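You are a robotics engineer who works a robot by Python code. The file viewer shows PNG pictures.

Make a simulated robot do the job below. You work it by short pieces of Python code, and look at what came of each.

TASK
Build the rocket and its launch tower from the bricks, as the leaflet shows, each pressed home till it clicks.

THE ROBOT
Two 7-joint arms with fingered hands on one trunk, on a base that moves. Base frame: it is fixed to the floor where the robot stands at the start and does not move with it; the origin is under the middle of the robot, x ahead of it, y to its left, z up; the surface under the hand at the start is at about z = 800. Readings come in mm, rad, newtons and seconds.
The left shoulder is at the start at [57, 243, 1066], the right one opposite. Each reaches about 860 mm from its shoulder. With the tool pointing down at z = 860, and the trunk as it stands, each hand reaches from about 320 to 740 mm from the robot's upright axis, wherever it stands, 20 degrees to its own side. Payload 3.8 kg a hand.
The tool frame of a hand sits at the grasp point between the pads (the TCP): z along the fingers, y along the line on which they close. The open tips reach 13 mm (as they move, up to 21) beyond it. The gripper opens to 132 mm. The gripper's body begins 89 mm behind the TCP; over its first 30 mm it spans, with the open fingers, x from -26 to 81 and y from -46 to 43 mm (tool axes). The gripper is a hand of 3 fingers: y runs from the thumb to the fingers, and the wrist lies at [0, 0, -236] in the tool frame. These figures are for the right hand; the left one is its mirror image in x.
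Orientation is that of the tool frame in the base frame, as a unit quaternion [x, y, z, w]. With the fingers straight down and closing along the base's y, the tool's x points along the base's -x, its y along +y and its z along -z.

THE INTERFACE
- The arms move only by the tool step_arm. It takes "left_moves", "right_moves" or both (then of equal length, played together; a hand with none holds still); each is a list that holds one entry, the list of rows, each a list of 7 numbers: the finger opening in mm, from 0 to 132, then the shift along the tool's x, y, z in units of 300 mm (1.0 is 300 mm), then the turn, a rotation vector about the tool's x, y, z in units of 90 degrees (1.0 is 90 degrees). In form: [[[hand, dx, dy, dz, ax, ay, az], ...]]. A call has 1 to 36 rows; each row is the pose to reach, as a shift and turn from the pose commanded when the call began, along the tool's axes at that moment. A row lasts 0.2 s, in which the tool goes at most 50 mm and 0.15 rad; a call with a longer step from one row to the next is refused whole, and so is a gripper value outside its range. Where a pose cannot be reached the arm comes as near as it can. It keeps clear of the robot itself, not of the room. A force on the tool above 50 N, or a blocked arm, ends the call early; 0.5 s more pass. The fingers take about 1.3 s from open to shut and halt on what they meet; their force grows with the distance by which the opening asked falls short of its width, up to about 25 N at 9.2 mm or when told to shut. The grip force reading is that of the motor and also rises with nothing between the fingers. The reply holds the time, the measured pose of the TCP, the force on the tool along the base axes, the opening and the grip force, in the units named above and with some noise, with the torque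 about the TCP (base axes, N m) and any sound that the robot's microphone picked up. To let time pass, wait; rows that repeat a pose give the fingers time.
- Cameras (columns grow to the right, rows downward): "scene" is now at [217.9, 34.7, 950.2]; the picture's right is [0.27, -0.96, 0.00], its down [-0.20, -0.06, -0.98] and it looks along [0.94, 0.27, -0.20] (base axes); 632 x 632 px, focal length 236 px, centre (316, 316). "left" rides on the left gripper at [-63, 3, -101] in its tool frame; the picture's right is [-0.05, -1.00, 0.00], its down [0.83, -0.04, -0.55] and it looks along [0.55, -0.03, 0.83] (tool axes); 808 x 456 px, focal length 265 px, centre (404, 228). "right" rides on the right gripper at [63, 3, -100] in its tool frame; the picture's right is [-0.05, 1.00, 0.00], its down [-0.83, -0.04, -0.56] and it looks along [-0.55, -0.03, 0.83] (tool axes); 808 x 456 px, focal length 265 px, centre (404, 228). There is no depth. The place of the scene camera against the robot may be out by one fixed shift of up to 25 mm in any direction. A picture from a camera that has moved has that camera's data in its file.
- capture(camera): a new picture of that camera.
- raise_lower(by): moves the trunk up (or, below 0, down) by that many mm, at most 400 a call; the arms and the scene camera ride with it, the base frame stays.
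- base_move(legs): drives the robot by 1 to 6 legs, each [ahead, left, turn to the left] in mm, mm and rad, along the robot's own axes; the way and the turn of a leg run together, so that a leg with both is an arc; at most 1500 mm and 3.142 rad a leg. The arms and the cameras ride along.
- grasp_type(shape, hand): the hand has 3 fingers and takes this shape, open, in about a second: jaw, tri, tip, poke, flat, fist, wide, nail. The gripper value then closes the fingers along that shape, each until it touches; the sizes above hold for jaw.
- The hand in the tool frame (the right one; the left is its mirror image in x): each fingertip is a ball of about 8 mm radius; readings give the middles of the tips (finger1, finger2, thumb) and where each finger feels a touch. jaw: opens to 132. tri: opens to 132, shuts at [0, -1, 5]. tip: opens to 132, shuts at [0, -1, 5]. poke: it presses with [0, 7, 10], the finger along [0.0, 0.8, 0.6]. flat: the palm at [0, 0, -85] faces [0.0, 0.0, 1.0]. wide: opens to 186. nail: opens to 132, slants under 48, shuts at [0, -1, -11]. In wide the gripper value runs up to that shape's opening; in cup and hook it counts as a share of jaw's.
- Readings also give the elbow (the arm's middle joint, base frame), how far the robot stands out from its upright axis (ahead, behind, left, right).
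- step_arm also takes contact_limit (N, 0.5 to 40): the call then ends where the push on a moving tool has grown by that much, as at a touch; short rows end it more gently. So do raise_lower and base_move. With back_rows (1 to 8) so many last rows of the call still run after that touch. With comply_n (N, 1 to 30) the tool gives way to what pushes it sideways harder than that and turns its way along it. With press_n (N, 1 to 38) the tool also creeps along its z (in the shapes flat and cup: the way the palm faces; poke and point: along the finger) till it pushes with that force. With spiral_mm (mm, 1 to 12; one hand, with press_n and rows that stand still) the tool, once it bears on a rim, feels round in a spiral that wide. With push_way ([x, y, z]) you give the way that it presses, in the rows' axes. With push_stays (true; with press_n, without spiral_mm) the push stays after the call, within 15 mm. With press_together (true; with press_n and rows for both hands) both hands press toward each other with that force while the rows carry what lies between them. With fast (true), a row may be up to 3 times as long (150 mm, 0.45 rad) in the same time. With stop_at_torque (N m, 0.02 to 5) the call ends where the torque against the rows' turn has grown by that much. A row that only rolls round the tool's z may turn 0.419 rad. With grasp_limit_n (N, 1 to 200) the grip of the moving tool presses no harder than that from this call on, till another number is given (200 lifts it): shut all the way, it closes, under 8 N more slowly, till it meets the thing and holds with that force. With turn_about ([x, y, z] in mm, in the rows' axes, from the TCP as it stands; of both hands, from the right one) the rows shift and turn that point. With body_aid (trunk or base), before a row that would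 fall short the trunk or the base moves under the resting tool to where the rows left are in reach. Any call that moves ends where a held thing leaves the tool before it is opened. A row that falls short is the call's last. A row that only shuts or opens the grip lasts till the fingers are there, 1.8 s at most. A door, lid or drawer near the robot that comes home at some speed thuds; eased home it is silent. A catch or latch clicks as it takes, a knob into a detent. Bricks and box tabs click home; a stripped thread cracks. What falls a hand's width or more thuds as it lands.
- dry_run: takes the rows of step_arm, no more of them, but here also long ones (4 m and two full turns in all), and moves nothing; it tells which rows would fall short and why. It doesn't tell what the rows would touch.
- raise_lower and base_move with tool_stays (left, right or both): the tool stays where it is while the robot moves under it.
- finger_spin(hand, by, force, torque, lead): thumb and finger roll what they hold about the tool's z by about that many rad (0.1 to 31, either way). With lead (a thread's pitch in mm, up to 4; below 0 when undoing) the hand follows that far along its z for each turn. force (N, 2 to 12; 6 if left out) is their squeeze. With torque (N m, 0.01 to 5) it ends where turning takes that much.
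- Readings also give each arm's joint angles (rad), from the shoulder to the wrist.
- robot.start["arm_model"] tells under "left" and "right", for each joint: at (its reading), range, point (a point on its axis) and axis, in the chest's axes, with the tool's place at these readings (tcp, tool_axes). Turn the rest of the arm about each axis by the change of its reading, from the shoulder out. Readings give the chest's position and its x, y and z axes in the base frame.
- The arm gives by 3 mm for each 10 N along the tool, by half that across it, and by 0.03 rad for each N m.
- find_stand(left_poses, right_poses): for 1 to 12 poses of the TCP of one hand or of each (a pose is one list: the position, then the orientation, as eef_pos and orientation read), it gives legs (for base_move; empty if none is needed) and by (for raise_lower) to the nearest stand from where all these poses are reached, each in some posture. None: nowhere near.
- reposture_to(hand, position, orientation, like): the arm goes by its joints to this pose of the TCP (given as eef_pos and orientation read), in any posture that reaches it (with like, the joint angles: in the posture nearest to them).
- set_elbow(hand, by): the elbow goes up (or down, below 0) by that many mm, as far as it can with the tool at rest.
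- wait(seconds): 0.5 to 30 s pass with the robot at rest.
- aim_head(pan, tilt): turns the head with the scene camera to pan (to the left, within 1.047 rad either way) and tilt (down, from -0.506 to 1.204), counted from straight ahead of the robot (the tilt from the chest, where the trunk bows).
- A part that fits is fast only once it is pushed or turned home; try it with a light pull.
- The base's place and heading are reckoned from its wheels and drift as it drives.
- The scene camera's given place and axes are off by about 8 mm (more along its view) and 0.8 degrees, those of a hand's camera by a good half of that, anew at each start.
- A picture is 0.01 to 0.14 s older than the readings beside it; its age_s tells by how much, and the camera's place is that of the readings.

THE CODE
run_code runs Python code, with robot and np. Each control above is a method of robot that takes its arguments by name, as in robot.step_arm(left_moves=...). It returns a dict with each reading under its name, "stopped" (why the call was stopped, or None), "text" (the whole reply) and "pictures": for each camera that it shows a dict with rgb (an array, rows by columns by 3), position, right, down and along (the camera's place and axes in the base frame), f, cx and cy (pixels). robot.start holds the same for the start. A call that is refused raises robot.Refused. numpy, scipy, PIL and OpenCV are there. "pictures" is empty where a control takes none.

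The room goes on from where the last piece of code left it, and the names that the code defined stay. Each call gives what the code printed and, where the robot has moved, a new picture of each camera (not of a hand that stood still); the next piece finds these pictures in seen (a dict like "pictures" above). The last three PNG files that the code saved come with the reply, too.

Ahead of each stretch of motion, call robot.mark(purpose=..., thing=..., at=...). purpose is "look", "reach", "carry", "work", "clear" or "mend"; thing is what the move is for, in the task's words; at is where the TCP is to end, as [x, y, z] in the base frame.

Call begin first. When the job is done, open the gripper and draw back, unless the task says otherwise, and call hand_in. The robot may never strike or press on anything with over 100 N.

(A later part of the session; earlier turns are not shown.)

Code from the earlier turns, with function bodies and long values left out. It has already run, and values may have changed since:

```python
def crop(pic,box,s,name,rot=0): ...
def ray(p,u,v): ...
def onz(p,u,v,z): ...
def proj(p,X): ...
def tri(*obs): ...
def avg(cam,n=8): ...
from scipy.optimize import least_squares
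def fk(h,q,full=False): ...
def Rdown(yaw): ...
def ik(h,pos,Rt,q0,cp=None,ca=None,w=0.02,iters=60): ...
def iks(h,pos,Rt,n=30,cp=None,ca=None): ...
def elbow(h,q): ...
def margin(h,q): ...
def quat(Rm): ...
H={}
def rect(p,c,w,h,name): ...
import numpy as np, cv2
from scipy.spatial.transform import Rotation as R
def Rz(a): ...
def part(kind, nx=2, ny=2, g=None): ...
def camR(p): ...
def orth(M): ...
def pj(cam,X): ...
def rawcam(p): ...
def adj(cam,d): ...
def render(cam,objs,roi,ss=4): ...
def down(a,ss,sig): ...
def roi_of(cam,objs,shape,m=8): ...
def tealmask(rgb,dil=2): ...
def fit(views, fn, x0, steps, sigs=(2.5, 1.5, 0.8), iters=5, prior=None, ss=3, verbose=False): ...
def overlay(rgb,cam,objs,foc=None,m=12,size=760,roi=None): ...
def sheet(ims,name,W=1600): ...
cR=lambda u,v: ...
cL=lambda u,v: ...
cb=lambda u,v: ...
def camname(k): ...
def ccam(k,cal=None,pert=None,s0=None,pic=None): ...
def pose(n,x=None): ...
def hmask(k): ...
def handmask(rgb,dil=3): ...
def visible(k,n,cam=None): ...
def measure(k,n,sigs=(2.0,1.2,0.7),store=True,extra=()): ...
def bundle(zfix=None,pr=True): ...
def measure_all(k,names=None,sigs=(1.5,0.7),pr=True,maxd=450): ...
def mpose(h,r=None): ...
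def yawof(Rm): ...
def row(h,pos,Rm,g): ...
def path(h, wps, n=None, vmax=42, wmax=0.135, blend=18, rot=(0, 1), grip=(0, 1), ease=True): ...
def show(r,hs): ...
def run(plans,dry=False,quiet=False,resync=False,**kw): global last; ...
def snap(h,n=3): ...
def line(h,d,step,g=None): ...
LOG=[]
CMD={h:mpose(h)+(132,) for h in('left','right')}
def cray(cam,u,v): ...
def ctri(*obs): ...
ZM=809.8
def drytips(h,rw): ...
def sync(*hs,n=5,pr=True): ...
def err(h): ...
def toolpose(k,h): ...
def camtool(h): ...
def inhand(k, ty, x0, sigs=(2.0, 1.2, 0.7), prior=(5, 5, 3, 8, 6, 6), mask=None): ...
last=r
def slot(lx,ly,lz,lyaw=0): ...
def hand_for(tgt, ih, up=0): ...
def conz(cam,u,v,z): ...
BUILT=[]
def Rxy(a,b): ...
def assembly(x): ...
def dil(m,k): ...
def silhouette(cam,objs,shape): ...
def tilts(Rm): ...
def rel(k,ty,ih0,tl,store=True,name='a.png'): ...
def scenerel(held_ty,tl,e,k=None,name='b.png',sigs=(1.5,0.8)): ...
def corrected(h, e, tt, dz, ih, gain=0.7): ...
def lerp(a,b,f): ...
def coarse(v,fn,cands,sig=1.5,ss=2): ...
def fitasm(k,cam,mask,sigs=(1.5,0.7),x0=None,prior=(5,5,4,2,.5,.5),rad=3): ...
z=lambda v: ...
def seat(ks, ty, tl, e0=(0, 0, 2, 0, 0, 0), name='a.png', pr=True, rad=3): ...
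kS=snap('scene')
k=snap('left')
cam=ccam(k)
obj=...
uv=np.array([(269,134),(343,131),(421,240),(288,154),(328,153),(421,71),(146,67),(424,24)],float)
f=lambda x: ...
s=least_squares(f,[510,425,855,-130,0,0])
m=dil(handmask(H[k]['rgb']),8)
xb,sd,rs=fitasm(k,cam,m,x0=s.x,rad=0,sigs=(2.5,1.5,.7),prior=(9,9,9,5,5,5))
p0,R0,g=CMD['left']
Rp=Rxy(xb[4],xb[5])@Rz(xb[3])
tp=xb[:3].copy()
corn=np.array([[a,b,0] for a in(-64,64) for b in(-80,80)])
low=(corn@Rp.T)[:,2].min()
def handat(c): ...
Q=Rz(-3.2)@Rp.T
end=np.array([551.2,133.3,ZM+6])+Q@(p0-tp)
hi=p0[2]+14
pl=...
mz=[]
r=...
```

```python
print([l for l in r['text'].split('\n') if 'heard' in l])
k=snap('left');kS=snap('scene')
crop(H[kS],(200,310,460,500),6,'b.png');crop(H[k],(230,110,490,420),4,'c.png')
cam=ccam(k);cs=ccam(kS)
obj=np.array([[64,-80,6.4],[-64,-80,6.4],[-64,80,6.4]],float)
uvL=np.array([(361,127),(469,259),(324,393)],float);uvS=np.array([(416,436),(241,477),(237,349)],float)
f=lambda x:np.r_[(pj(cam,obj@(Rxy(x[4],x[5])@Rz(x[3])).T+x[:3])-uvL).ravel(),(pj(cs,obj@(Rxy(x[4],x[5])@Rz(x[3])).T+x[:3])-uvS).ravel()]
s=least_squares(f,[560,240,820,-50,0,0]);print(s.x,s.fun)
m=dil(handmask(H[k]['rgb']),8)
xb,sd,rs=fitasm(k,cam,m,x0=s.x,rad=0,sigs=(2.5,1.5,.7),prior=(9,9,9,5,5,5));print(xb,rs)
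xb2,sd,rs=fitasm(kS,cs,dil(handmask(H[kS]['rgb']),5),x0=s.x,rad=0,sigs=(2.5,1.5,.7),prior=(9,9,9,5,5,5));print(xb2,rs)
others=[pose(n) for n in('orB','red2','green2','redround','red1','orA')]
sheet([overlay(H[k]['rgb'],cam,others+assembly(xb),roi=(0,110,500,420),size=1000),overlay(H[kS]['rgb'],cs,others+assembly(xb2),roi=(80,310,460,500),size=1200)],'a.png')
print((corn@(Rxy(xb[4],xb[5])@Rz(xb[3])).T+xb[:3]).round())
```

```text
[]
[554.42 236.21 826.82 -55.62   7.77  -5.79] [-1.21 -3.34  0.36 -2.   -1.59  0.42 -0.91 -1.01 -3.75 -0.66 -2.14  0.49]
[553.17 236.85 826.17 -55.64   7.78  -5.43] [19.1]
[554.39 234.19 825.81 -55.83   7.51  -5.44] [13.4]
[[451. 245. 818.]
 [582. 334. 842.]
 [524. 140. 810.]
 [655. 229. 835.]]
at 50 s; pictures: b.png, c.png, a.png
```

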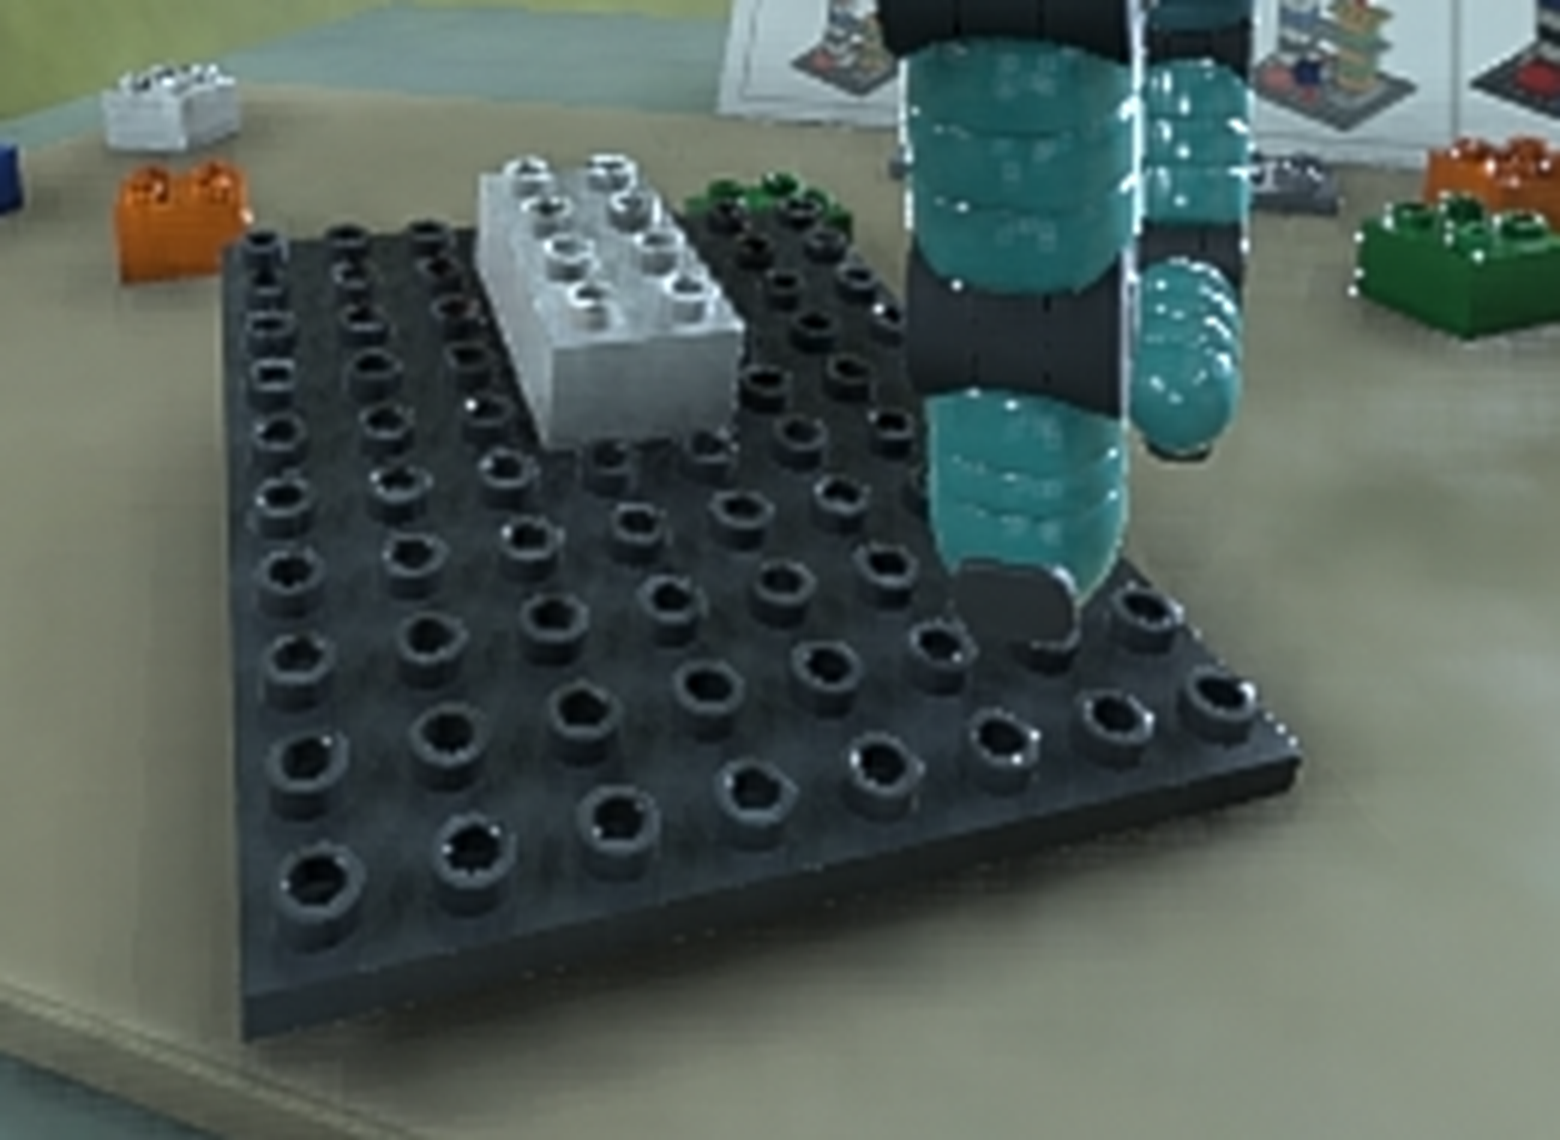

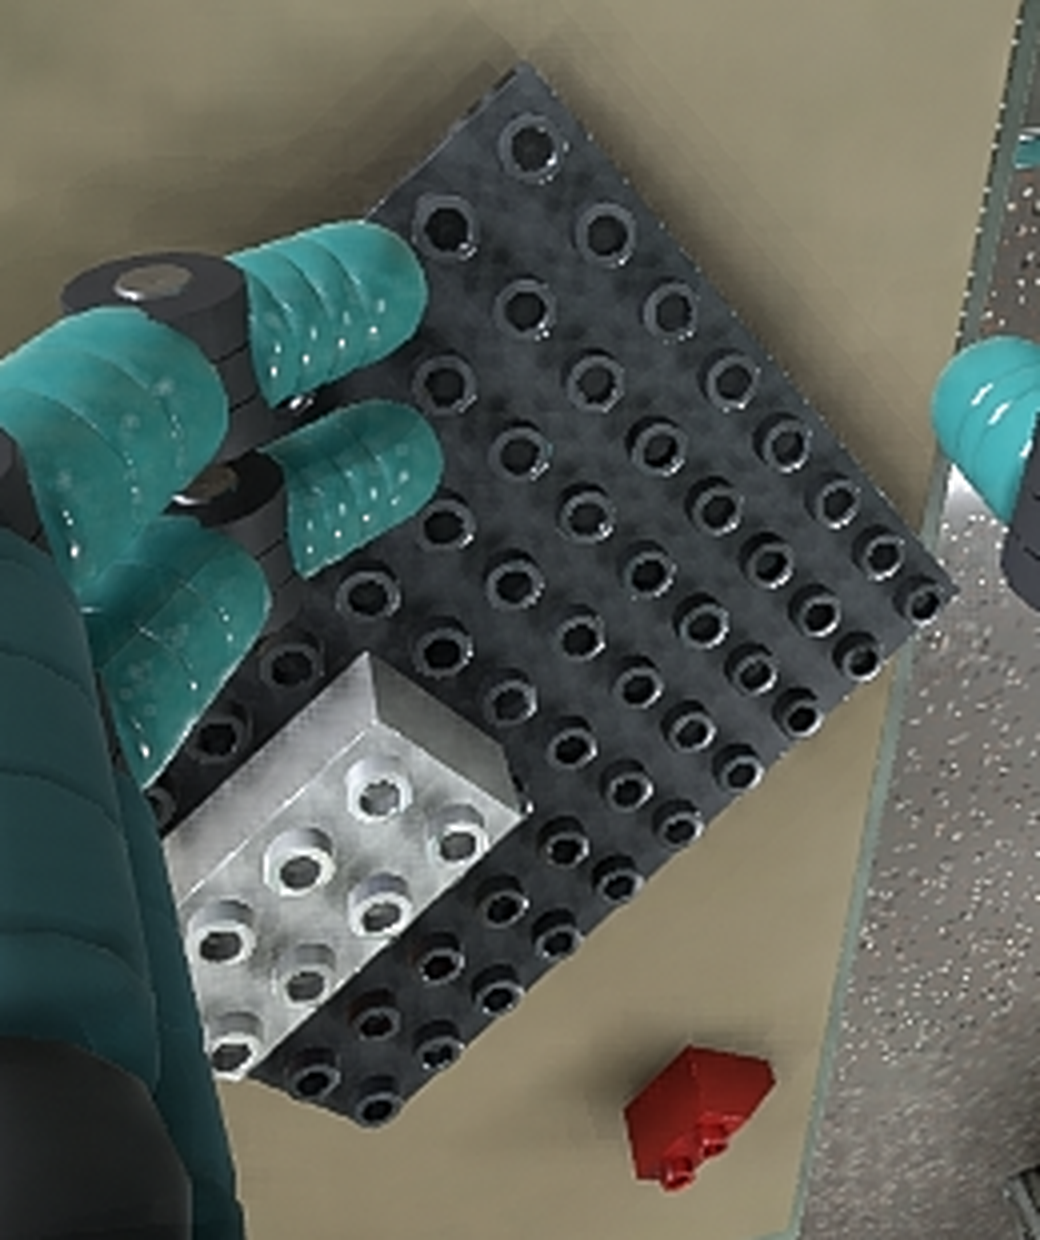

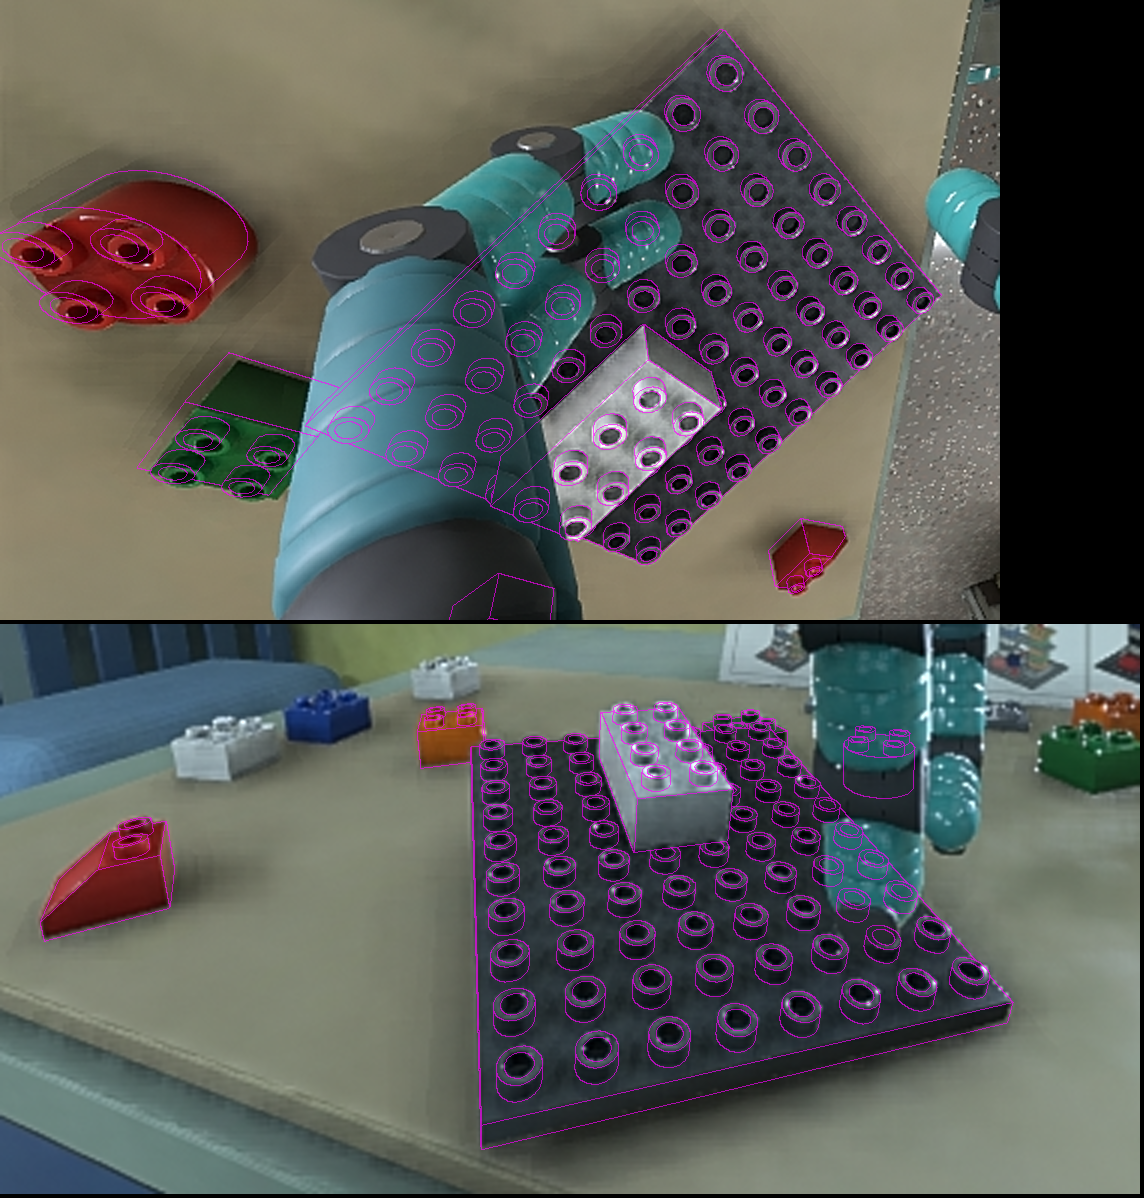

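```python
xp=np.r_[(xb[:3]+2*xb2[:3])/3,(xb[3:]+xb2[3:])/2];Rp=Rxy(xp[4],xp[5])@Rz(xp[3]);tp=xp[:3]
Rg=Rp@Rdown(270);pg=tp+Rp@[0,20,6.4+18.3];print(pg)
p0=CMD['left'][0]
pl=path('left',([p0+[5,8,38],pg+Rp@[0,0,42],pg+Rp@[0,0,24]],Rg,46),vmax=30,blend=10,rot=(.15,.85))
r=run({'left':pl},dry=True)
robot.mark(purpose='mend',thing='baseplate',at=pg.tolist())
r=run({'left':pl})
k=snap('left');cam=ccam(k)
xb,sd,rs=fitasm(k,cam,dil(handmask(H[k]['rgb']),8),x0=xp,rad=3,prior=(9,9,9,5,5,5));print(xp,xb,rs)
def totool(k,Rw,tw):
    cam=ccam(k);ct=camtool(camname(k));Q=ct[0]@cam[0].T;return Q@Rw,ct[1]+Q@(tw-cam[1])
Rt_,tt_=totool(k,Rxy(xb[4],xb[5])@Rz(xb[3]),xb[:3]);print('grasp point in tool',tt_+Rt_@[0,20,6.4+18.3],np.degrees(R.from_matrix(Rt_@Rdown(270)).as_rotvec()))
```

```text
[568.03 242.85 853.35]
DRY every row is in reach
left fingertips at the last pose, as now bent (base frame): [[578.0, 203.0, 868.0], [597.0, 216.0, 872.0], [544.0, 272.0, 875.0]]
t=52.9 | L [565.1 240.3 877.1] yaw -145.3 tilt [5.5 7.8] F [ 0.   0.2 -0.3] gap 46.2 gf 0.1
    {"left joints allow a turn about the tool's z of": [3.491, -2.443]}
[553.98 235.08 825.93 -55.73   7.64  -5.44] [554.64 235.59 825.48 -55.66   7.92  -5.48] [15.2]
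grasp point in tool [ 0.48  0.48 25.08] [ 0.01  0.07 -0.03]
at 53 s; pictures: scene, left
```

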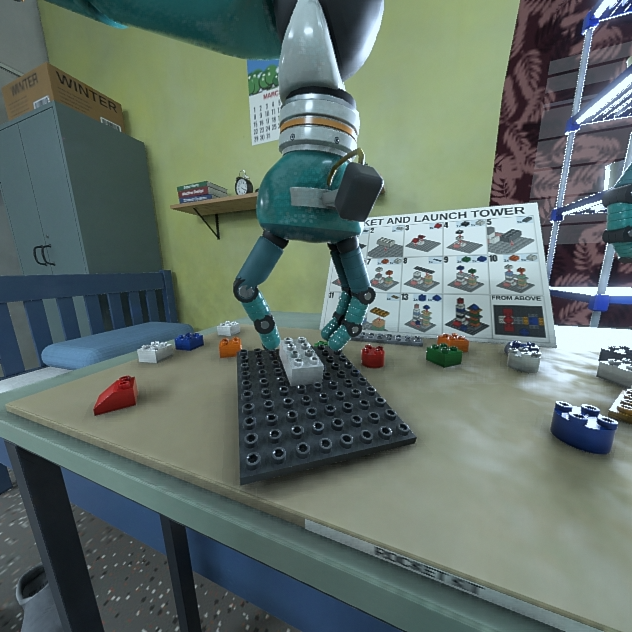

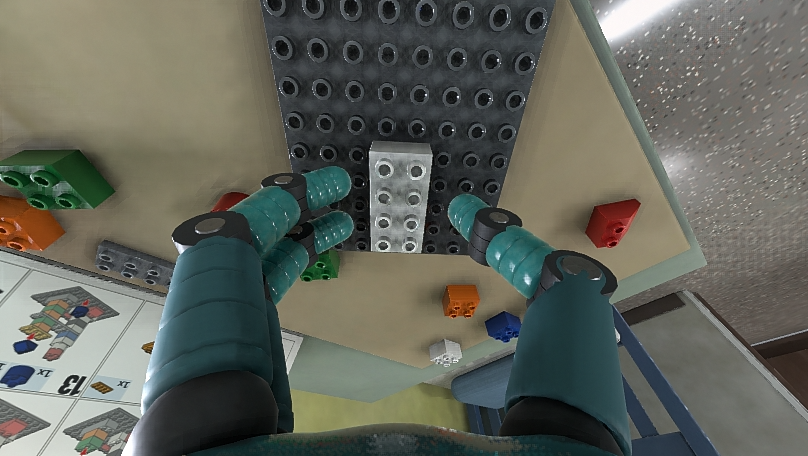

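```python
p0,R0,g=CMD['left'];d=R0@np.array([0.5,0.5,25.4])
pl=path('left',([p0+d],R0,40),vmax=11)
r=run({'left':pl+[(p0+d,R0,0),(p0+d,R0,0)]},grasp_limit_n=10)
print(r['left_fingertips'])
k=snap('left');cam=ccam(k)
xb,sd,rs=fitasm(k,cam,dil(handmask(H[k]['rgb']),8),x0=xp,rad=3,prior=(9,9,9,5,5,5));print(xb,rs)
Rt_,tt_=totool(k,Rxy(xb[4],xb[5])@Rz(xb[3]),xb[:3]);print('white bottom in tool',tt_+Rt_@[0,20,6.4],np.degrees(R.from_matrix(Rt_@Rdown(270)).as_rotvec()))
```

```text
t=55.3 | L [568.6 242.3 853.2] yaw -145.2 tilt [5.4 7.7] F [-0.4 -0.5  0.8] gap 22.2 gf 9.8
    {'left_mean force': [0.13, -0.35, 1.93], 'left_touch': [[-11.6, 17.9, 6.1], [11.7, 17.0, 5.4], [0.2, -14.9, 4.2]], 'right_mean force': [-0.43, -0.19, -0.29], "left joints allow a turn about the tool's z of": [3.491, -2.618]}
[[-11.9, 19.7, 5.4], [11.6, 19.9, 5.1], [0.3, -18.7, 3.5]]
[554.96 234.3  826.26 -55.28   8.09  -4.84] [13.4]
white bottom in tool [ 0.17  0.43 18.14] [ 0.59 -0.38 -0.21]
at 55 s; pictures: scene, left
```

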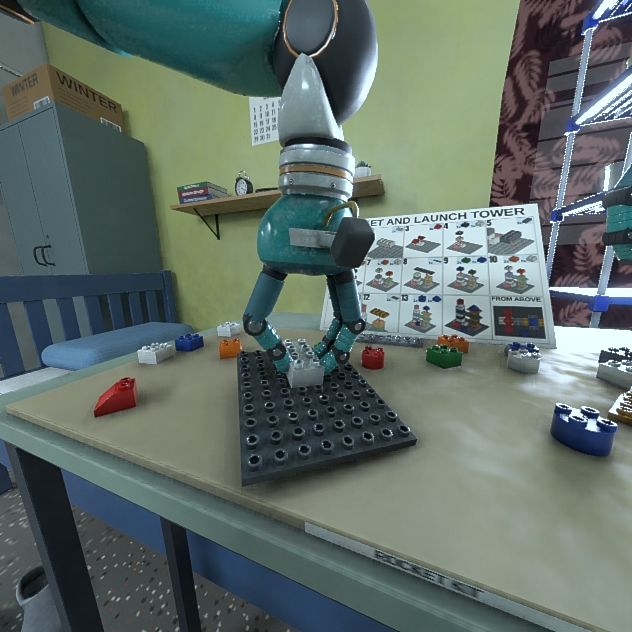

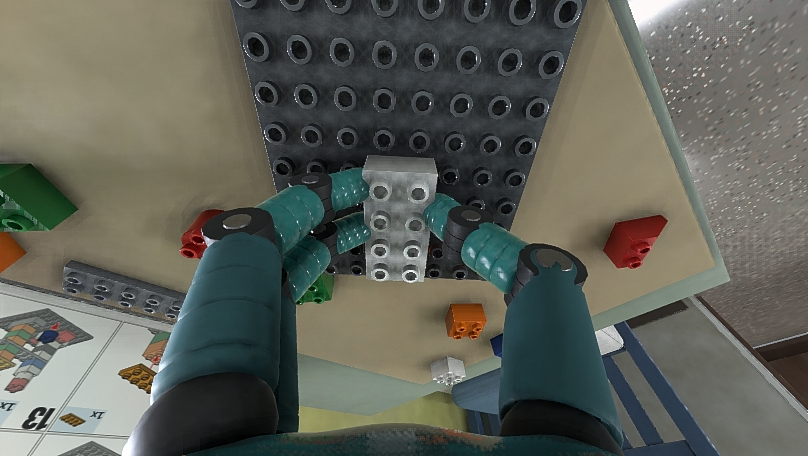

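```python
def plate_cmd(c,Rw):
    Rh=Rw@Rt_.T;return np.array(c)-Rh@tt_,Rh
p1,R1=plate_cmd([553,226,843],Rz(-52))
pl=path('left',([CMD['left'][0]+[0,0,9],p1],R1,0),vmax=7,wmax=0.06,blend=4,rot=(.25,1))
r=run({'left':pl})
k=snap('left');cam=ccam(k);kS=snap('scene')
xb,sd,rs=fitasm(k,cam,dil(handmask(H[k]['rgb']),8),x0=np.array([553,226,843,-52,0,0.]),rad=3,sigs=(3,1.5,.7),prior=(9,9,9,5,5,5));print(xb,rs)
Rt_,tt_=totool(k,Rxy(xb[4],xb[5])@Rz(xb[3]),xb[:3]);print('white bottom in tool',tt_+Rt_@[0,20,6.4],np.degrees(R.from_matrix(Rt_@Rdown(270)).as_rotvec()))
sheet([overlay(H[k]['rgb'],cam,assembly(xb),size=1000)],'a.png')
```

```text
t=56.7 | L [569.  238.9 867. ] yaw -142.3 tilt [ 0.9 -0.2] F [-0.2  0.9 -0.8] gap 22.7 gf 10.3
    {'left_touch': [[-12.2, 17.4, 5.8], [12.3, 16.3, 4.5], [0.2, -15.4, 4.5]], "left joints allow a turn about the tool's z of": [3.491, -2.793]}
[555.03 225.77 842.21 -52.12   1.1   -0.73] [14.1]
white bottom in tool [ 0.45  0.37 18.37] [ 1.07  0.69 -0.17]
at 57 s; pictures: scene, left, a.png
```

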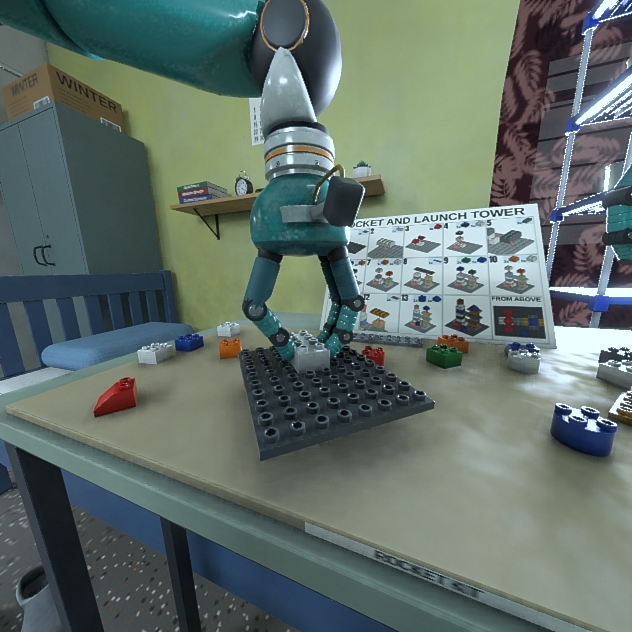

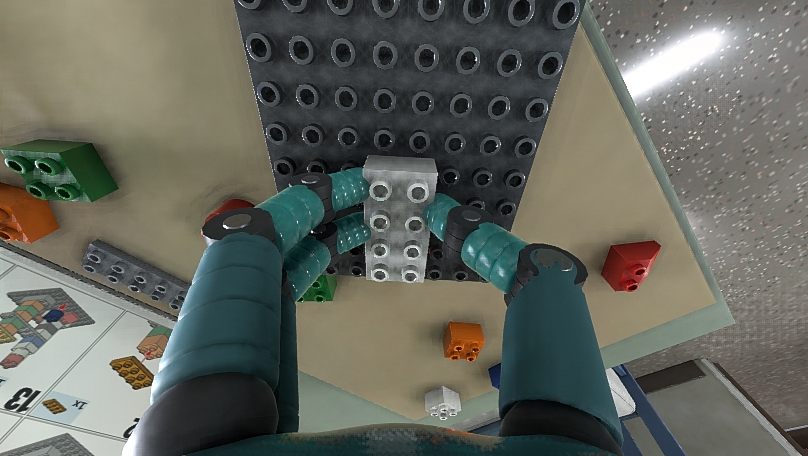

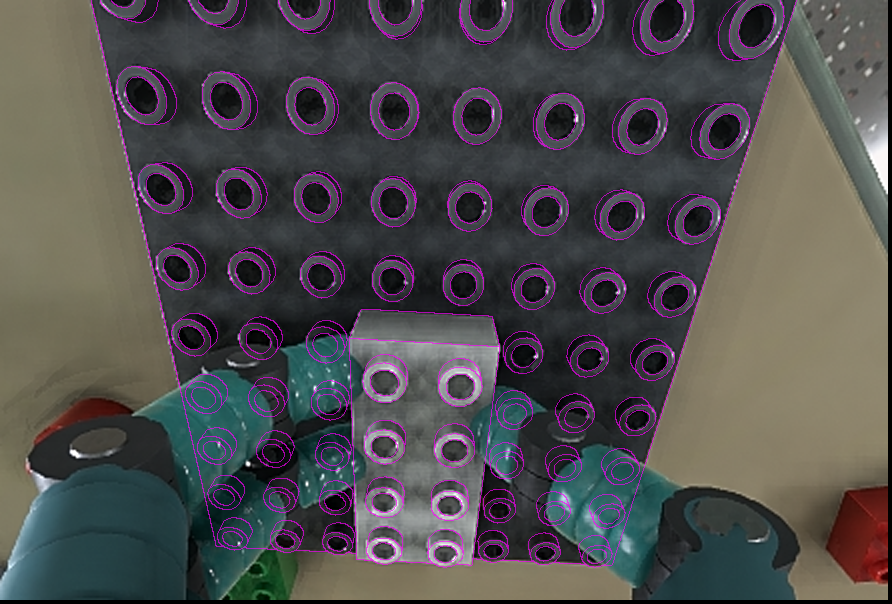

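```python
p1,R1=plate_cmd([550.7,133.3,840],Rz(-3.1))
pl=path('left',([p1],R1,0),vmax=22,wmax=0.12)
robot.mark(purpose='mend',thing='baseplate',at=(p1-[0,0,30]).tolist())
r=run({'left':pl})
k=snap('left');cam=ccam(k);kS=snap('scene')
xb,sd,rs=fitasm(k,cam,dil(handmask(H[k]['rgb']),8),x0=np.array([551,133.3,840,-3.1,0,0.]),rad=3,sigs=(3,1.5,.7),prior=(9,9,9,5,5,5));print(xb,rs)
Rt_,tt_=totool(k,Rxy(xb[4],xb[5])@Rz(xb[3]),xb[:3]);print('white bottom in tool',tt_+Rt_@[0,20,6.4],np.degrees(R.from_matrix(Rt_@Rdown(270)).as_rotvec()))
sheet([overlay(H[kS]['rgb'],ccam(kS),[pose(n) for n in('orB','red2','green2','redround','blueround')],roi=(200,310,632,500),size=1700)],'a.png',1800)
```

```text
t=58.2 STOP:stopped in row 6 (left hand): the held thing left the tool; the commanded pose is now the measured one | L [560.9 200.7 867.6] yaw -120.1 tilt [ 0.9 -0.6] F [-0.4 -0.7 -0.5] gap 4.1 gf 0.0
    {"left joints allow a turn about the tool's z of": [4.014, -2.443], 'stopped in row 6 (left hand)': 'the held thing left the tool; the commanded pose is now the measured one'}
[548.18 129.39 844.45  -2.25  -5.38   1.87] [14.1]
white bottom in tool [-51.52  16.41  18.71] [  1.15  -5.45 -27.9 ]
at 58 s; pictures: scene, left, a.png
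```

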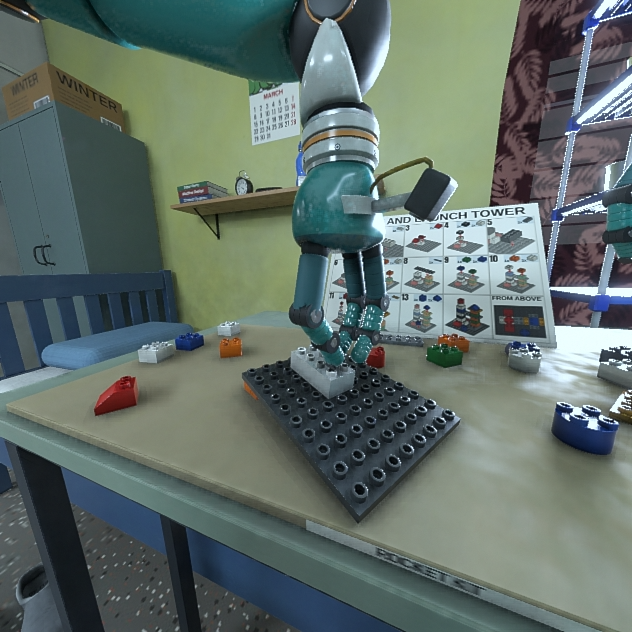

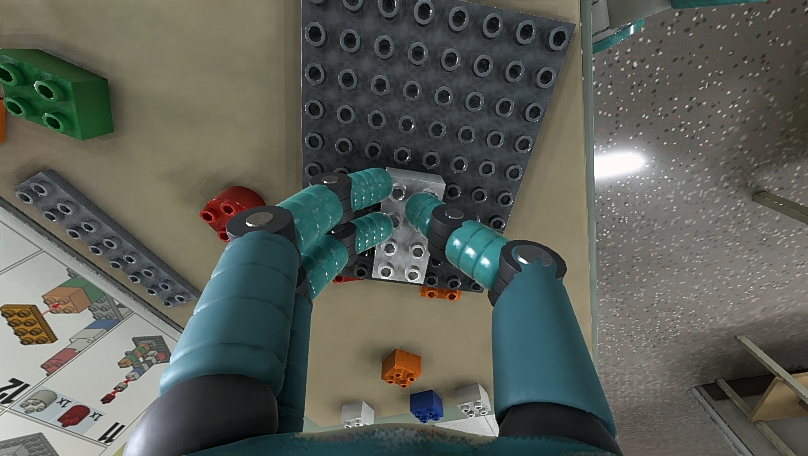

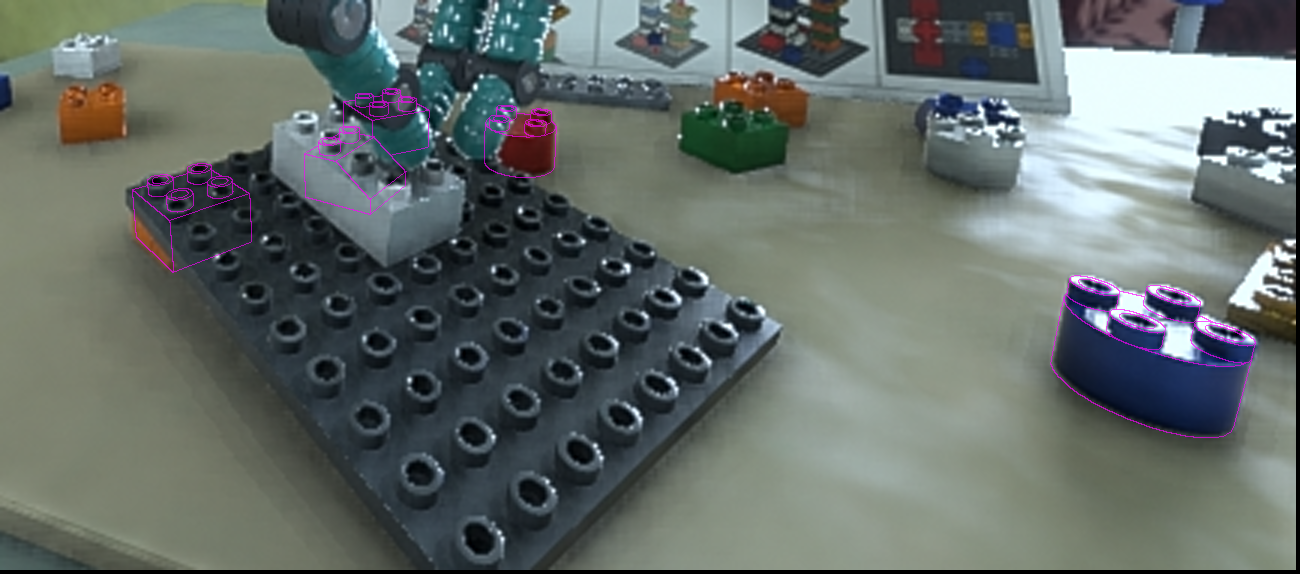

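```python
sync('left')
cam=ccam(k);cs=ccam(kS)
obj=np.array([[64,-80,6.4],[-64,-80,6.4],[-64,80,6.4]],float)
uvS=np.array([(460,418),(359,517),(242,372)],float)
f=lambda x:np.r_[(pj(cam,obj[1:2]@(Rxy(x[4],x[5])@Rz(x[3])).T+x[:3])-[576,24]).ravel(),(pj(cs,obj@(Rxy(x[4],x[5])@Rz(x[3])).T+x[:3])-uvS).ravel()]
s=least_squares(f,[555,205,822,-35,5,-5]);print(s.x,s.fun)
xb2,sd,rs=fitasm(kS,cs,dil(handmask(H[kS]['rgb']),5),x0=s.x,rad=0,sigs=(2.5,1.5,.7),prior=(9,9,9,5,5,5));print(xb2,rs)
xb,sd,rs=fitasm(k,cam,dil(handmask(H[k]['rgb']),8),x0=xb2,rad=3,sigs=(2.5,1.5,.7),prior=(9,9,9,5,5,5));print(xb,rs)
others=[pose(n) for n in('orB','red2','green2','redround','red1','orA')]
sheet([overlay(H[k]['rgb'],cam,others+assembly(xb),roi=(180,0,620,420),size=900),overlay(H[kS]['rgb'],cs,others+assembly(xb2),roi=(200,310,480,530),size=900)],'a.png',1800)
print((corn@(Rxy(xb[4],xb[5])@Rz(xb[3])).T+xb[:3]).round())
crop(H[k],(300,150,510,320),7,'b.png')
print(LOG[-1])
```

```text
sync left shift [-0.77  0.34 -0.06] [ 4.6  1.1 -2.6] | meas-cmd [ 0.77 -0.34  0.06] [-4.6 -1.1  2.6]
[553.83 201.81 822.76 -36.3    6.9   -5.73] [-0.95 -1.62  0.65  0.22 -2.11 -0.6  -0.8   0.03]
[553.41 201.08 822.04 -35.93   6.99  -5.14] [16.]
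[552.87 203.52 821.48 -35.86   7.44  -5.07] [13.7]
[[455. 177. 809.]
 [547. 305. 834.]
 [558. 102. 809.]
 [651. 230. 834.]]
clock: 58.2
left_eef_pos: [560.9, 200.7, 867.6]
left_orientation: [0.866, 0.499, 0.004, 0.008]
left_ft_force: [-0.4, -0.7, -0.5]
left_moment: [0.01, 0.0, 0.0]
left_finger_gap: 4.1
left_grasp_force: 0.0
left_shape: jaw
left_fingertips: [[-12.0, 12.2, 6.2], [12.2, 10.4, 5.1], [0.5, -10.0, 4.4]]
left_joint angles: [2.353, 0.956, -1.772, 2.091, 1.805, -1.168, 1.007]
left_elbow: [516.8, 478.8, 1213.7]
right_eef_pos: [655.5, -97.5, 956.1]
right_orientation: [-0.135, 0.991, -0.001, -0.002]
right_ft_force: [-1.2, 0.6, -0.3]
right_moment: [-0.02, -0.01, -0.01]
right_finger_gap: 53.8
right_grasp_force: 0.1
right_shape: jaw
right_fingertips: [[12.5, 35.1, 4.7], [-11.7, 34.6, 5.2], [-0.7, -35.0, 3.9]]
right_joint angles: [1.906, 1.292, -1.093, 1.784, 1.761, -1.745, -0.885]
right_elbow: [463.9, -318.9, 1140.1]
left joints allow a turn about the tool's z of: [4.014, -2.443]
trunk travel left (down, up): [-378.0, 104.0]
robot x, y, heading: [148.3, 140.7, -0.001]
stands out: [560.0, 280.0, 413.0, 523.0]
chest position: [188.5, 137.2, 1076.9]
chest axes: [[0.8954, -0.0039, -0.4453], [0.0041, 1.0, -0.0006], [0.4453, -0.0013, 0.8954]]
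head pan, tilt: [0.274, 0.204]
stopped in row 6 (left hand): the held thing left the tool; the commanded pose is now the measured one
at 58 s; pictures: scene, a.png, b.png
```

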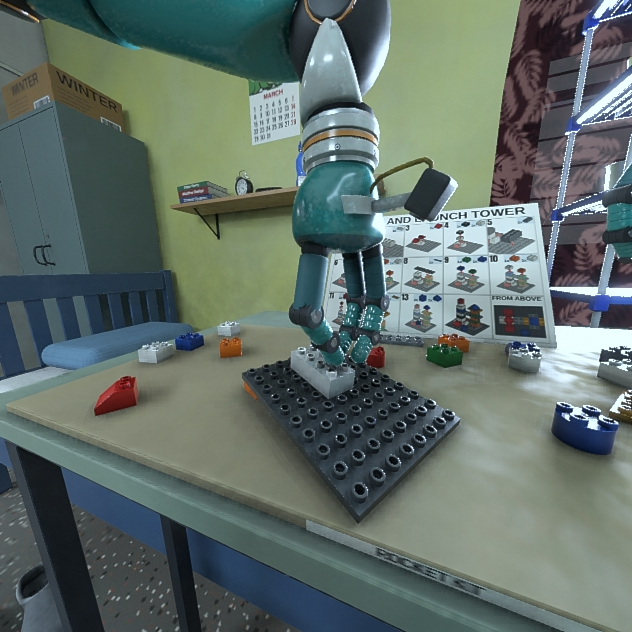

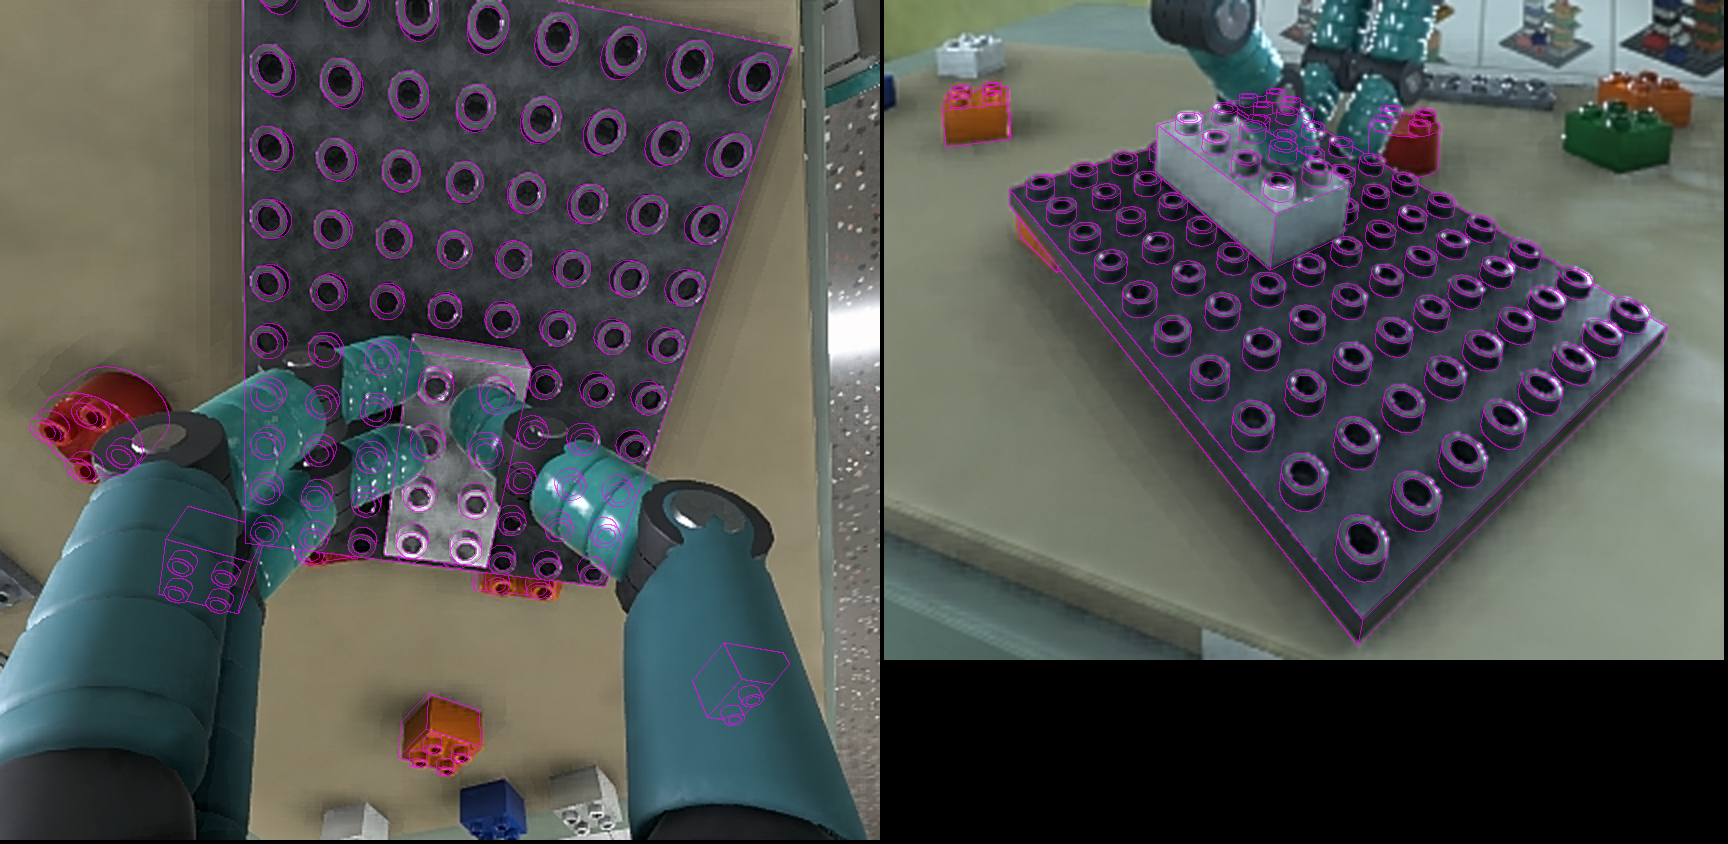

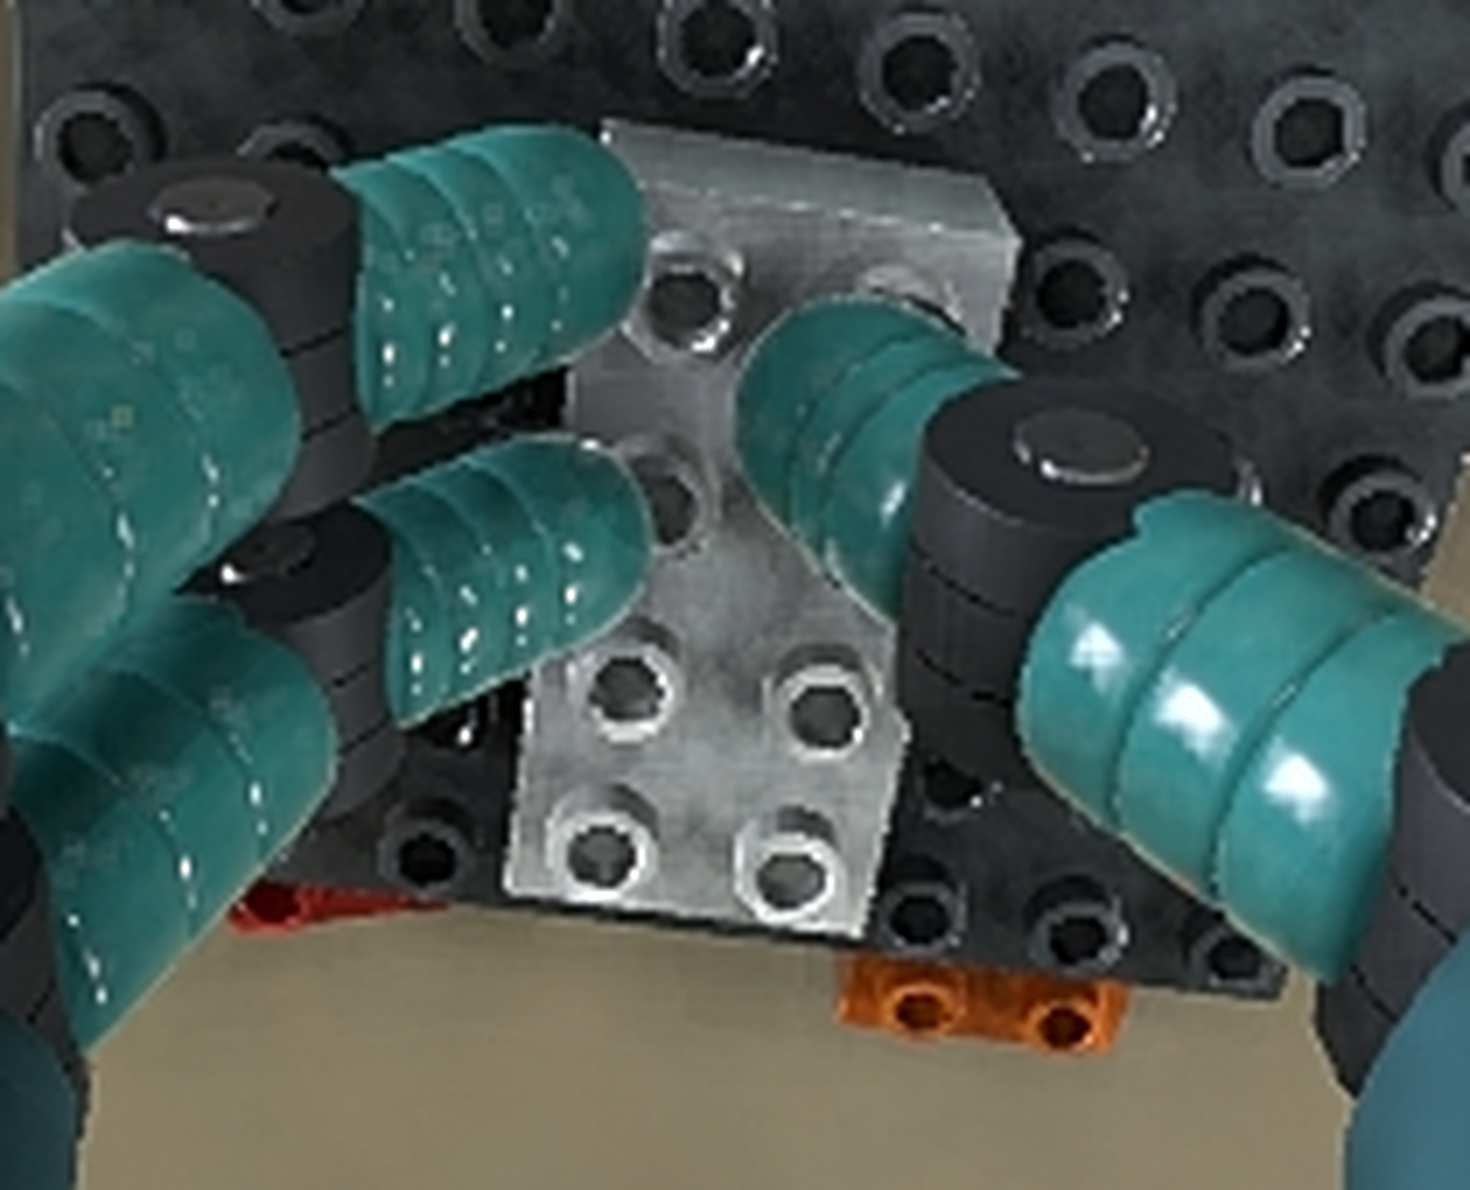

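```python
xp=np.r_[(xb[:3]+xb2[:3])/2,(xb[3:]+xb2[3:])/2];Rp=Rxy(xp[4],xp[5])@Rz(xp[3]);tp=xp[:3]
Rg=Rp@Rdown(270);pg=tp+Rp@[0,32,6.4+18.3];print(pg)
p0,R0,g=CMD['left']
robot.mark(purpose='mend',thing='baseplate',at=pg.tolist())
pl=path('left',([p0+[0,0,10],pg+Rp@[0,0,28],pg+Rp@[0,0,12]],Rg,42),vmax=12,blend=5,rot=(.15,.7),grip=(.1,.6))
r=run({'left':pl},grasp_limit_n=12)
k=snap('left');cam=ccam(k)
xb,sd,rs=fitasm(k,cam,dil(handmask(H[k]['rgb']),8),x0=xp,rad=3,prior=(9,9,9,5,5,5));print(xp,xb,rs)
Rt_,tt_=totool(k,Rxy(xb[4],xb[5])@Rz(xb[3]),xb[:3]);print('white bottom in tool',tt_+Rt_@[0,32,6.4],np.degrees(R.from_matrix(Rt_@Rdown(270)).as_rotvec()))
```

```text
[569.49 224.81 851.08]
t=59.8 | L [568.1 223.9 861.6] yaw -125.9 tilt [5.  7.1] F [ 0.3  0.3 -0.2] gap 40.9 gf 0.0
    {"left joints allow a turn about the tool's z of": [4.014, -2.443]}
[553.14 202.3  821.76 -35.9    7.22  -5.1 ] [551.9  203.45 821.82 -35.15   7.36  -5.07] [15.]
white bottom in tool [-0.57 -1.46 29.23] [-0.02  0.37 -0.67]
at 60 s; pictures: scene, left
```

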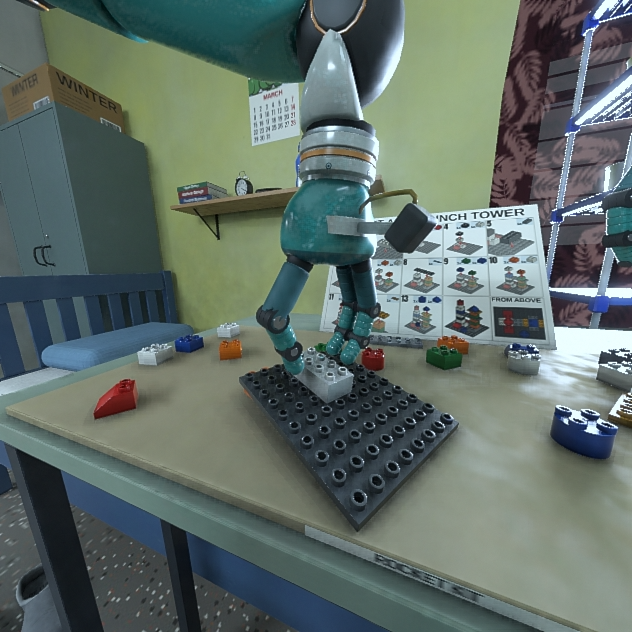

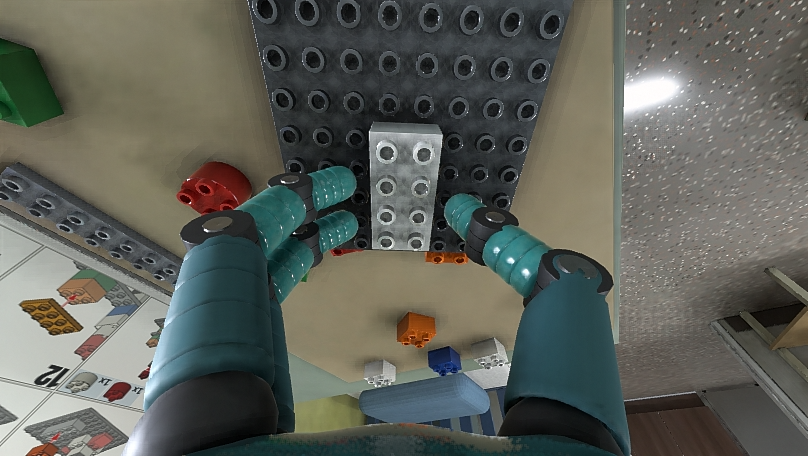

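```python
p0,R0,g=CMD['left'];d=R0@np.array([-0.5,-1.0,11.3]);R1=R0@R.from_rotvec([0,0,np.radians(-.67)]).as_matrix()
pl=path('left',([p0+d],R1,36),vmax=8)
r=run({'left':pl+[(p0+d,R1,16),(p0+d,R1,16)]})
print(r['left_fingertips'])
k=snap('left');cam=ccam(k)
xb,sd,rs=fitasm(k,cam,dil(handmask(H[k]['rgb']),8),x0=xb,rad=3,prior=(9,9,9,5,5,5));print(xb,rs)
Rt_,tt_=totool(k,Rxy(xb[4],xb[5])@Rz(xb[3]),xb[:3]);print('white bottom in tool',tt_+Rt_@[0,32,6.4],np.degrees(R.from_matrix(Rt_@Rdown(270)).as_rotvec()))
```

```text
t=61.9 | L [569.7 224.6 851.6] yaw -125.2 tilt [5.  7.1] F [ 0.6  0.3 -0.6] gap 26.4 gf 12.4
    {'left_mean force': [0.16, -0.4, 0.48], 'left_touch': [[-11.3, 15.0, 5.4], [11.2, 14.6, 4.6], [-0.6, -16.0, 3.6]], 'right_mean force': [0.21, 0.08, -0.16], "left joints allow a turn about the tool's z of": [4.014, -2.269]}
[[-11.7, 20.3, 4.9], [12.4, 19.9, 5.7], [0.5, -20.9, 4.0]]
[552.19 203.39 821.67 -35.27   7.49  -4.74] [14.2]
white bottom in tool [ 0.08 -1.23 18.23] [ 0.39  0.34 -0.07]
at 62 s; pictures: scene, left
```

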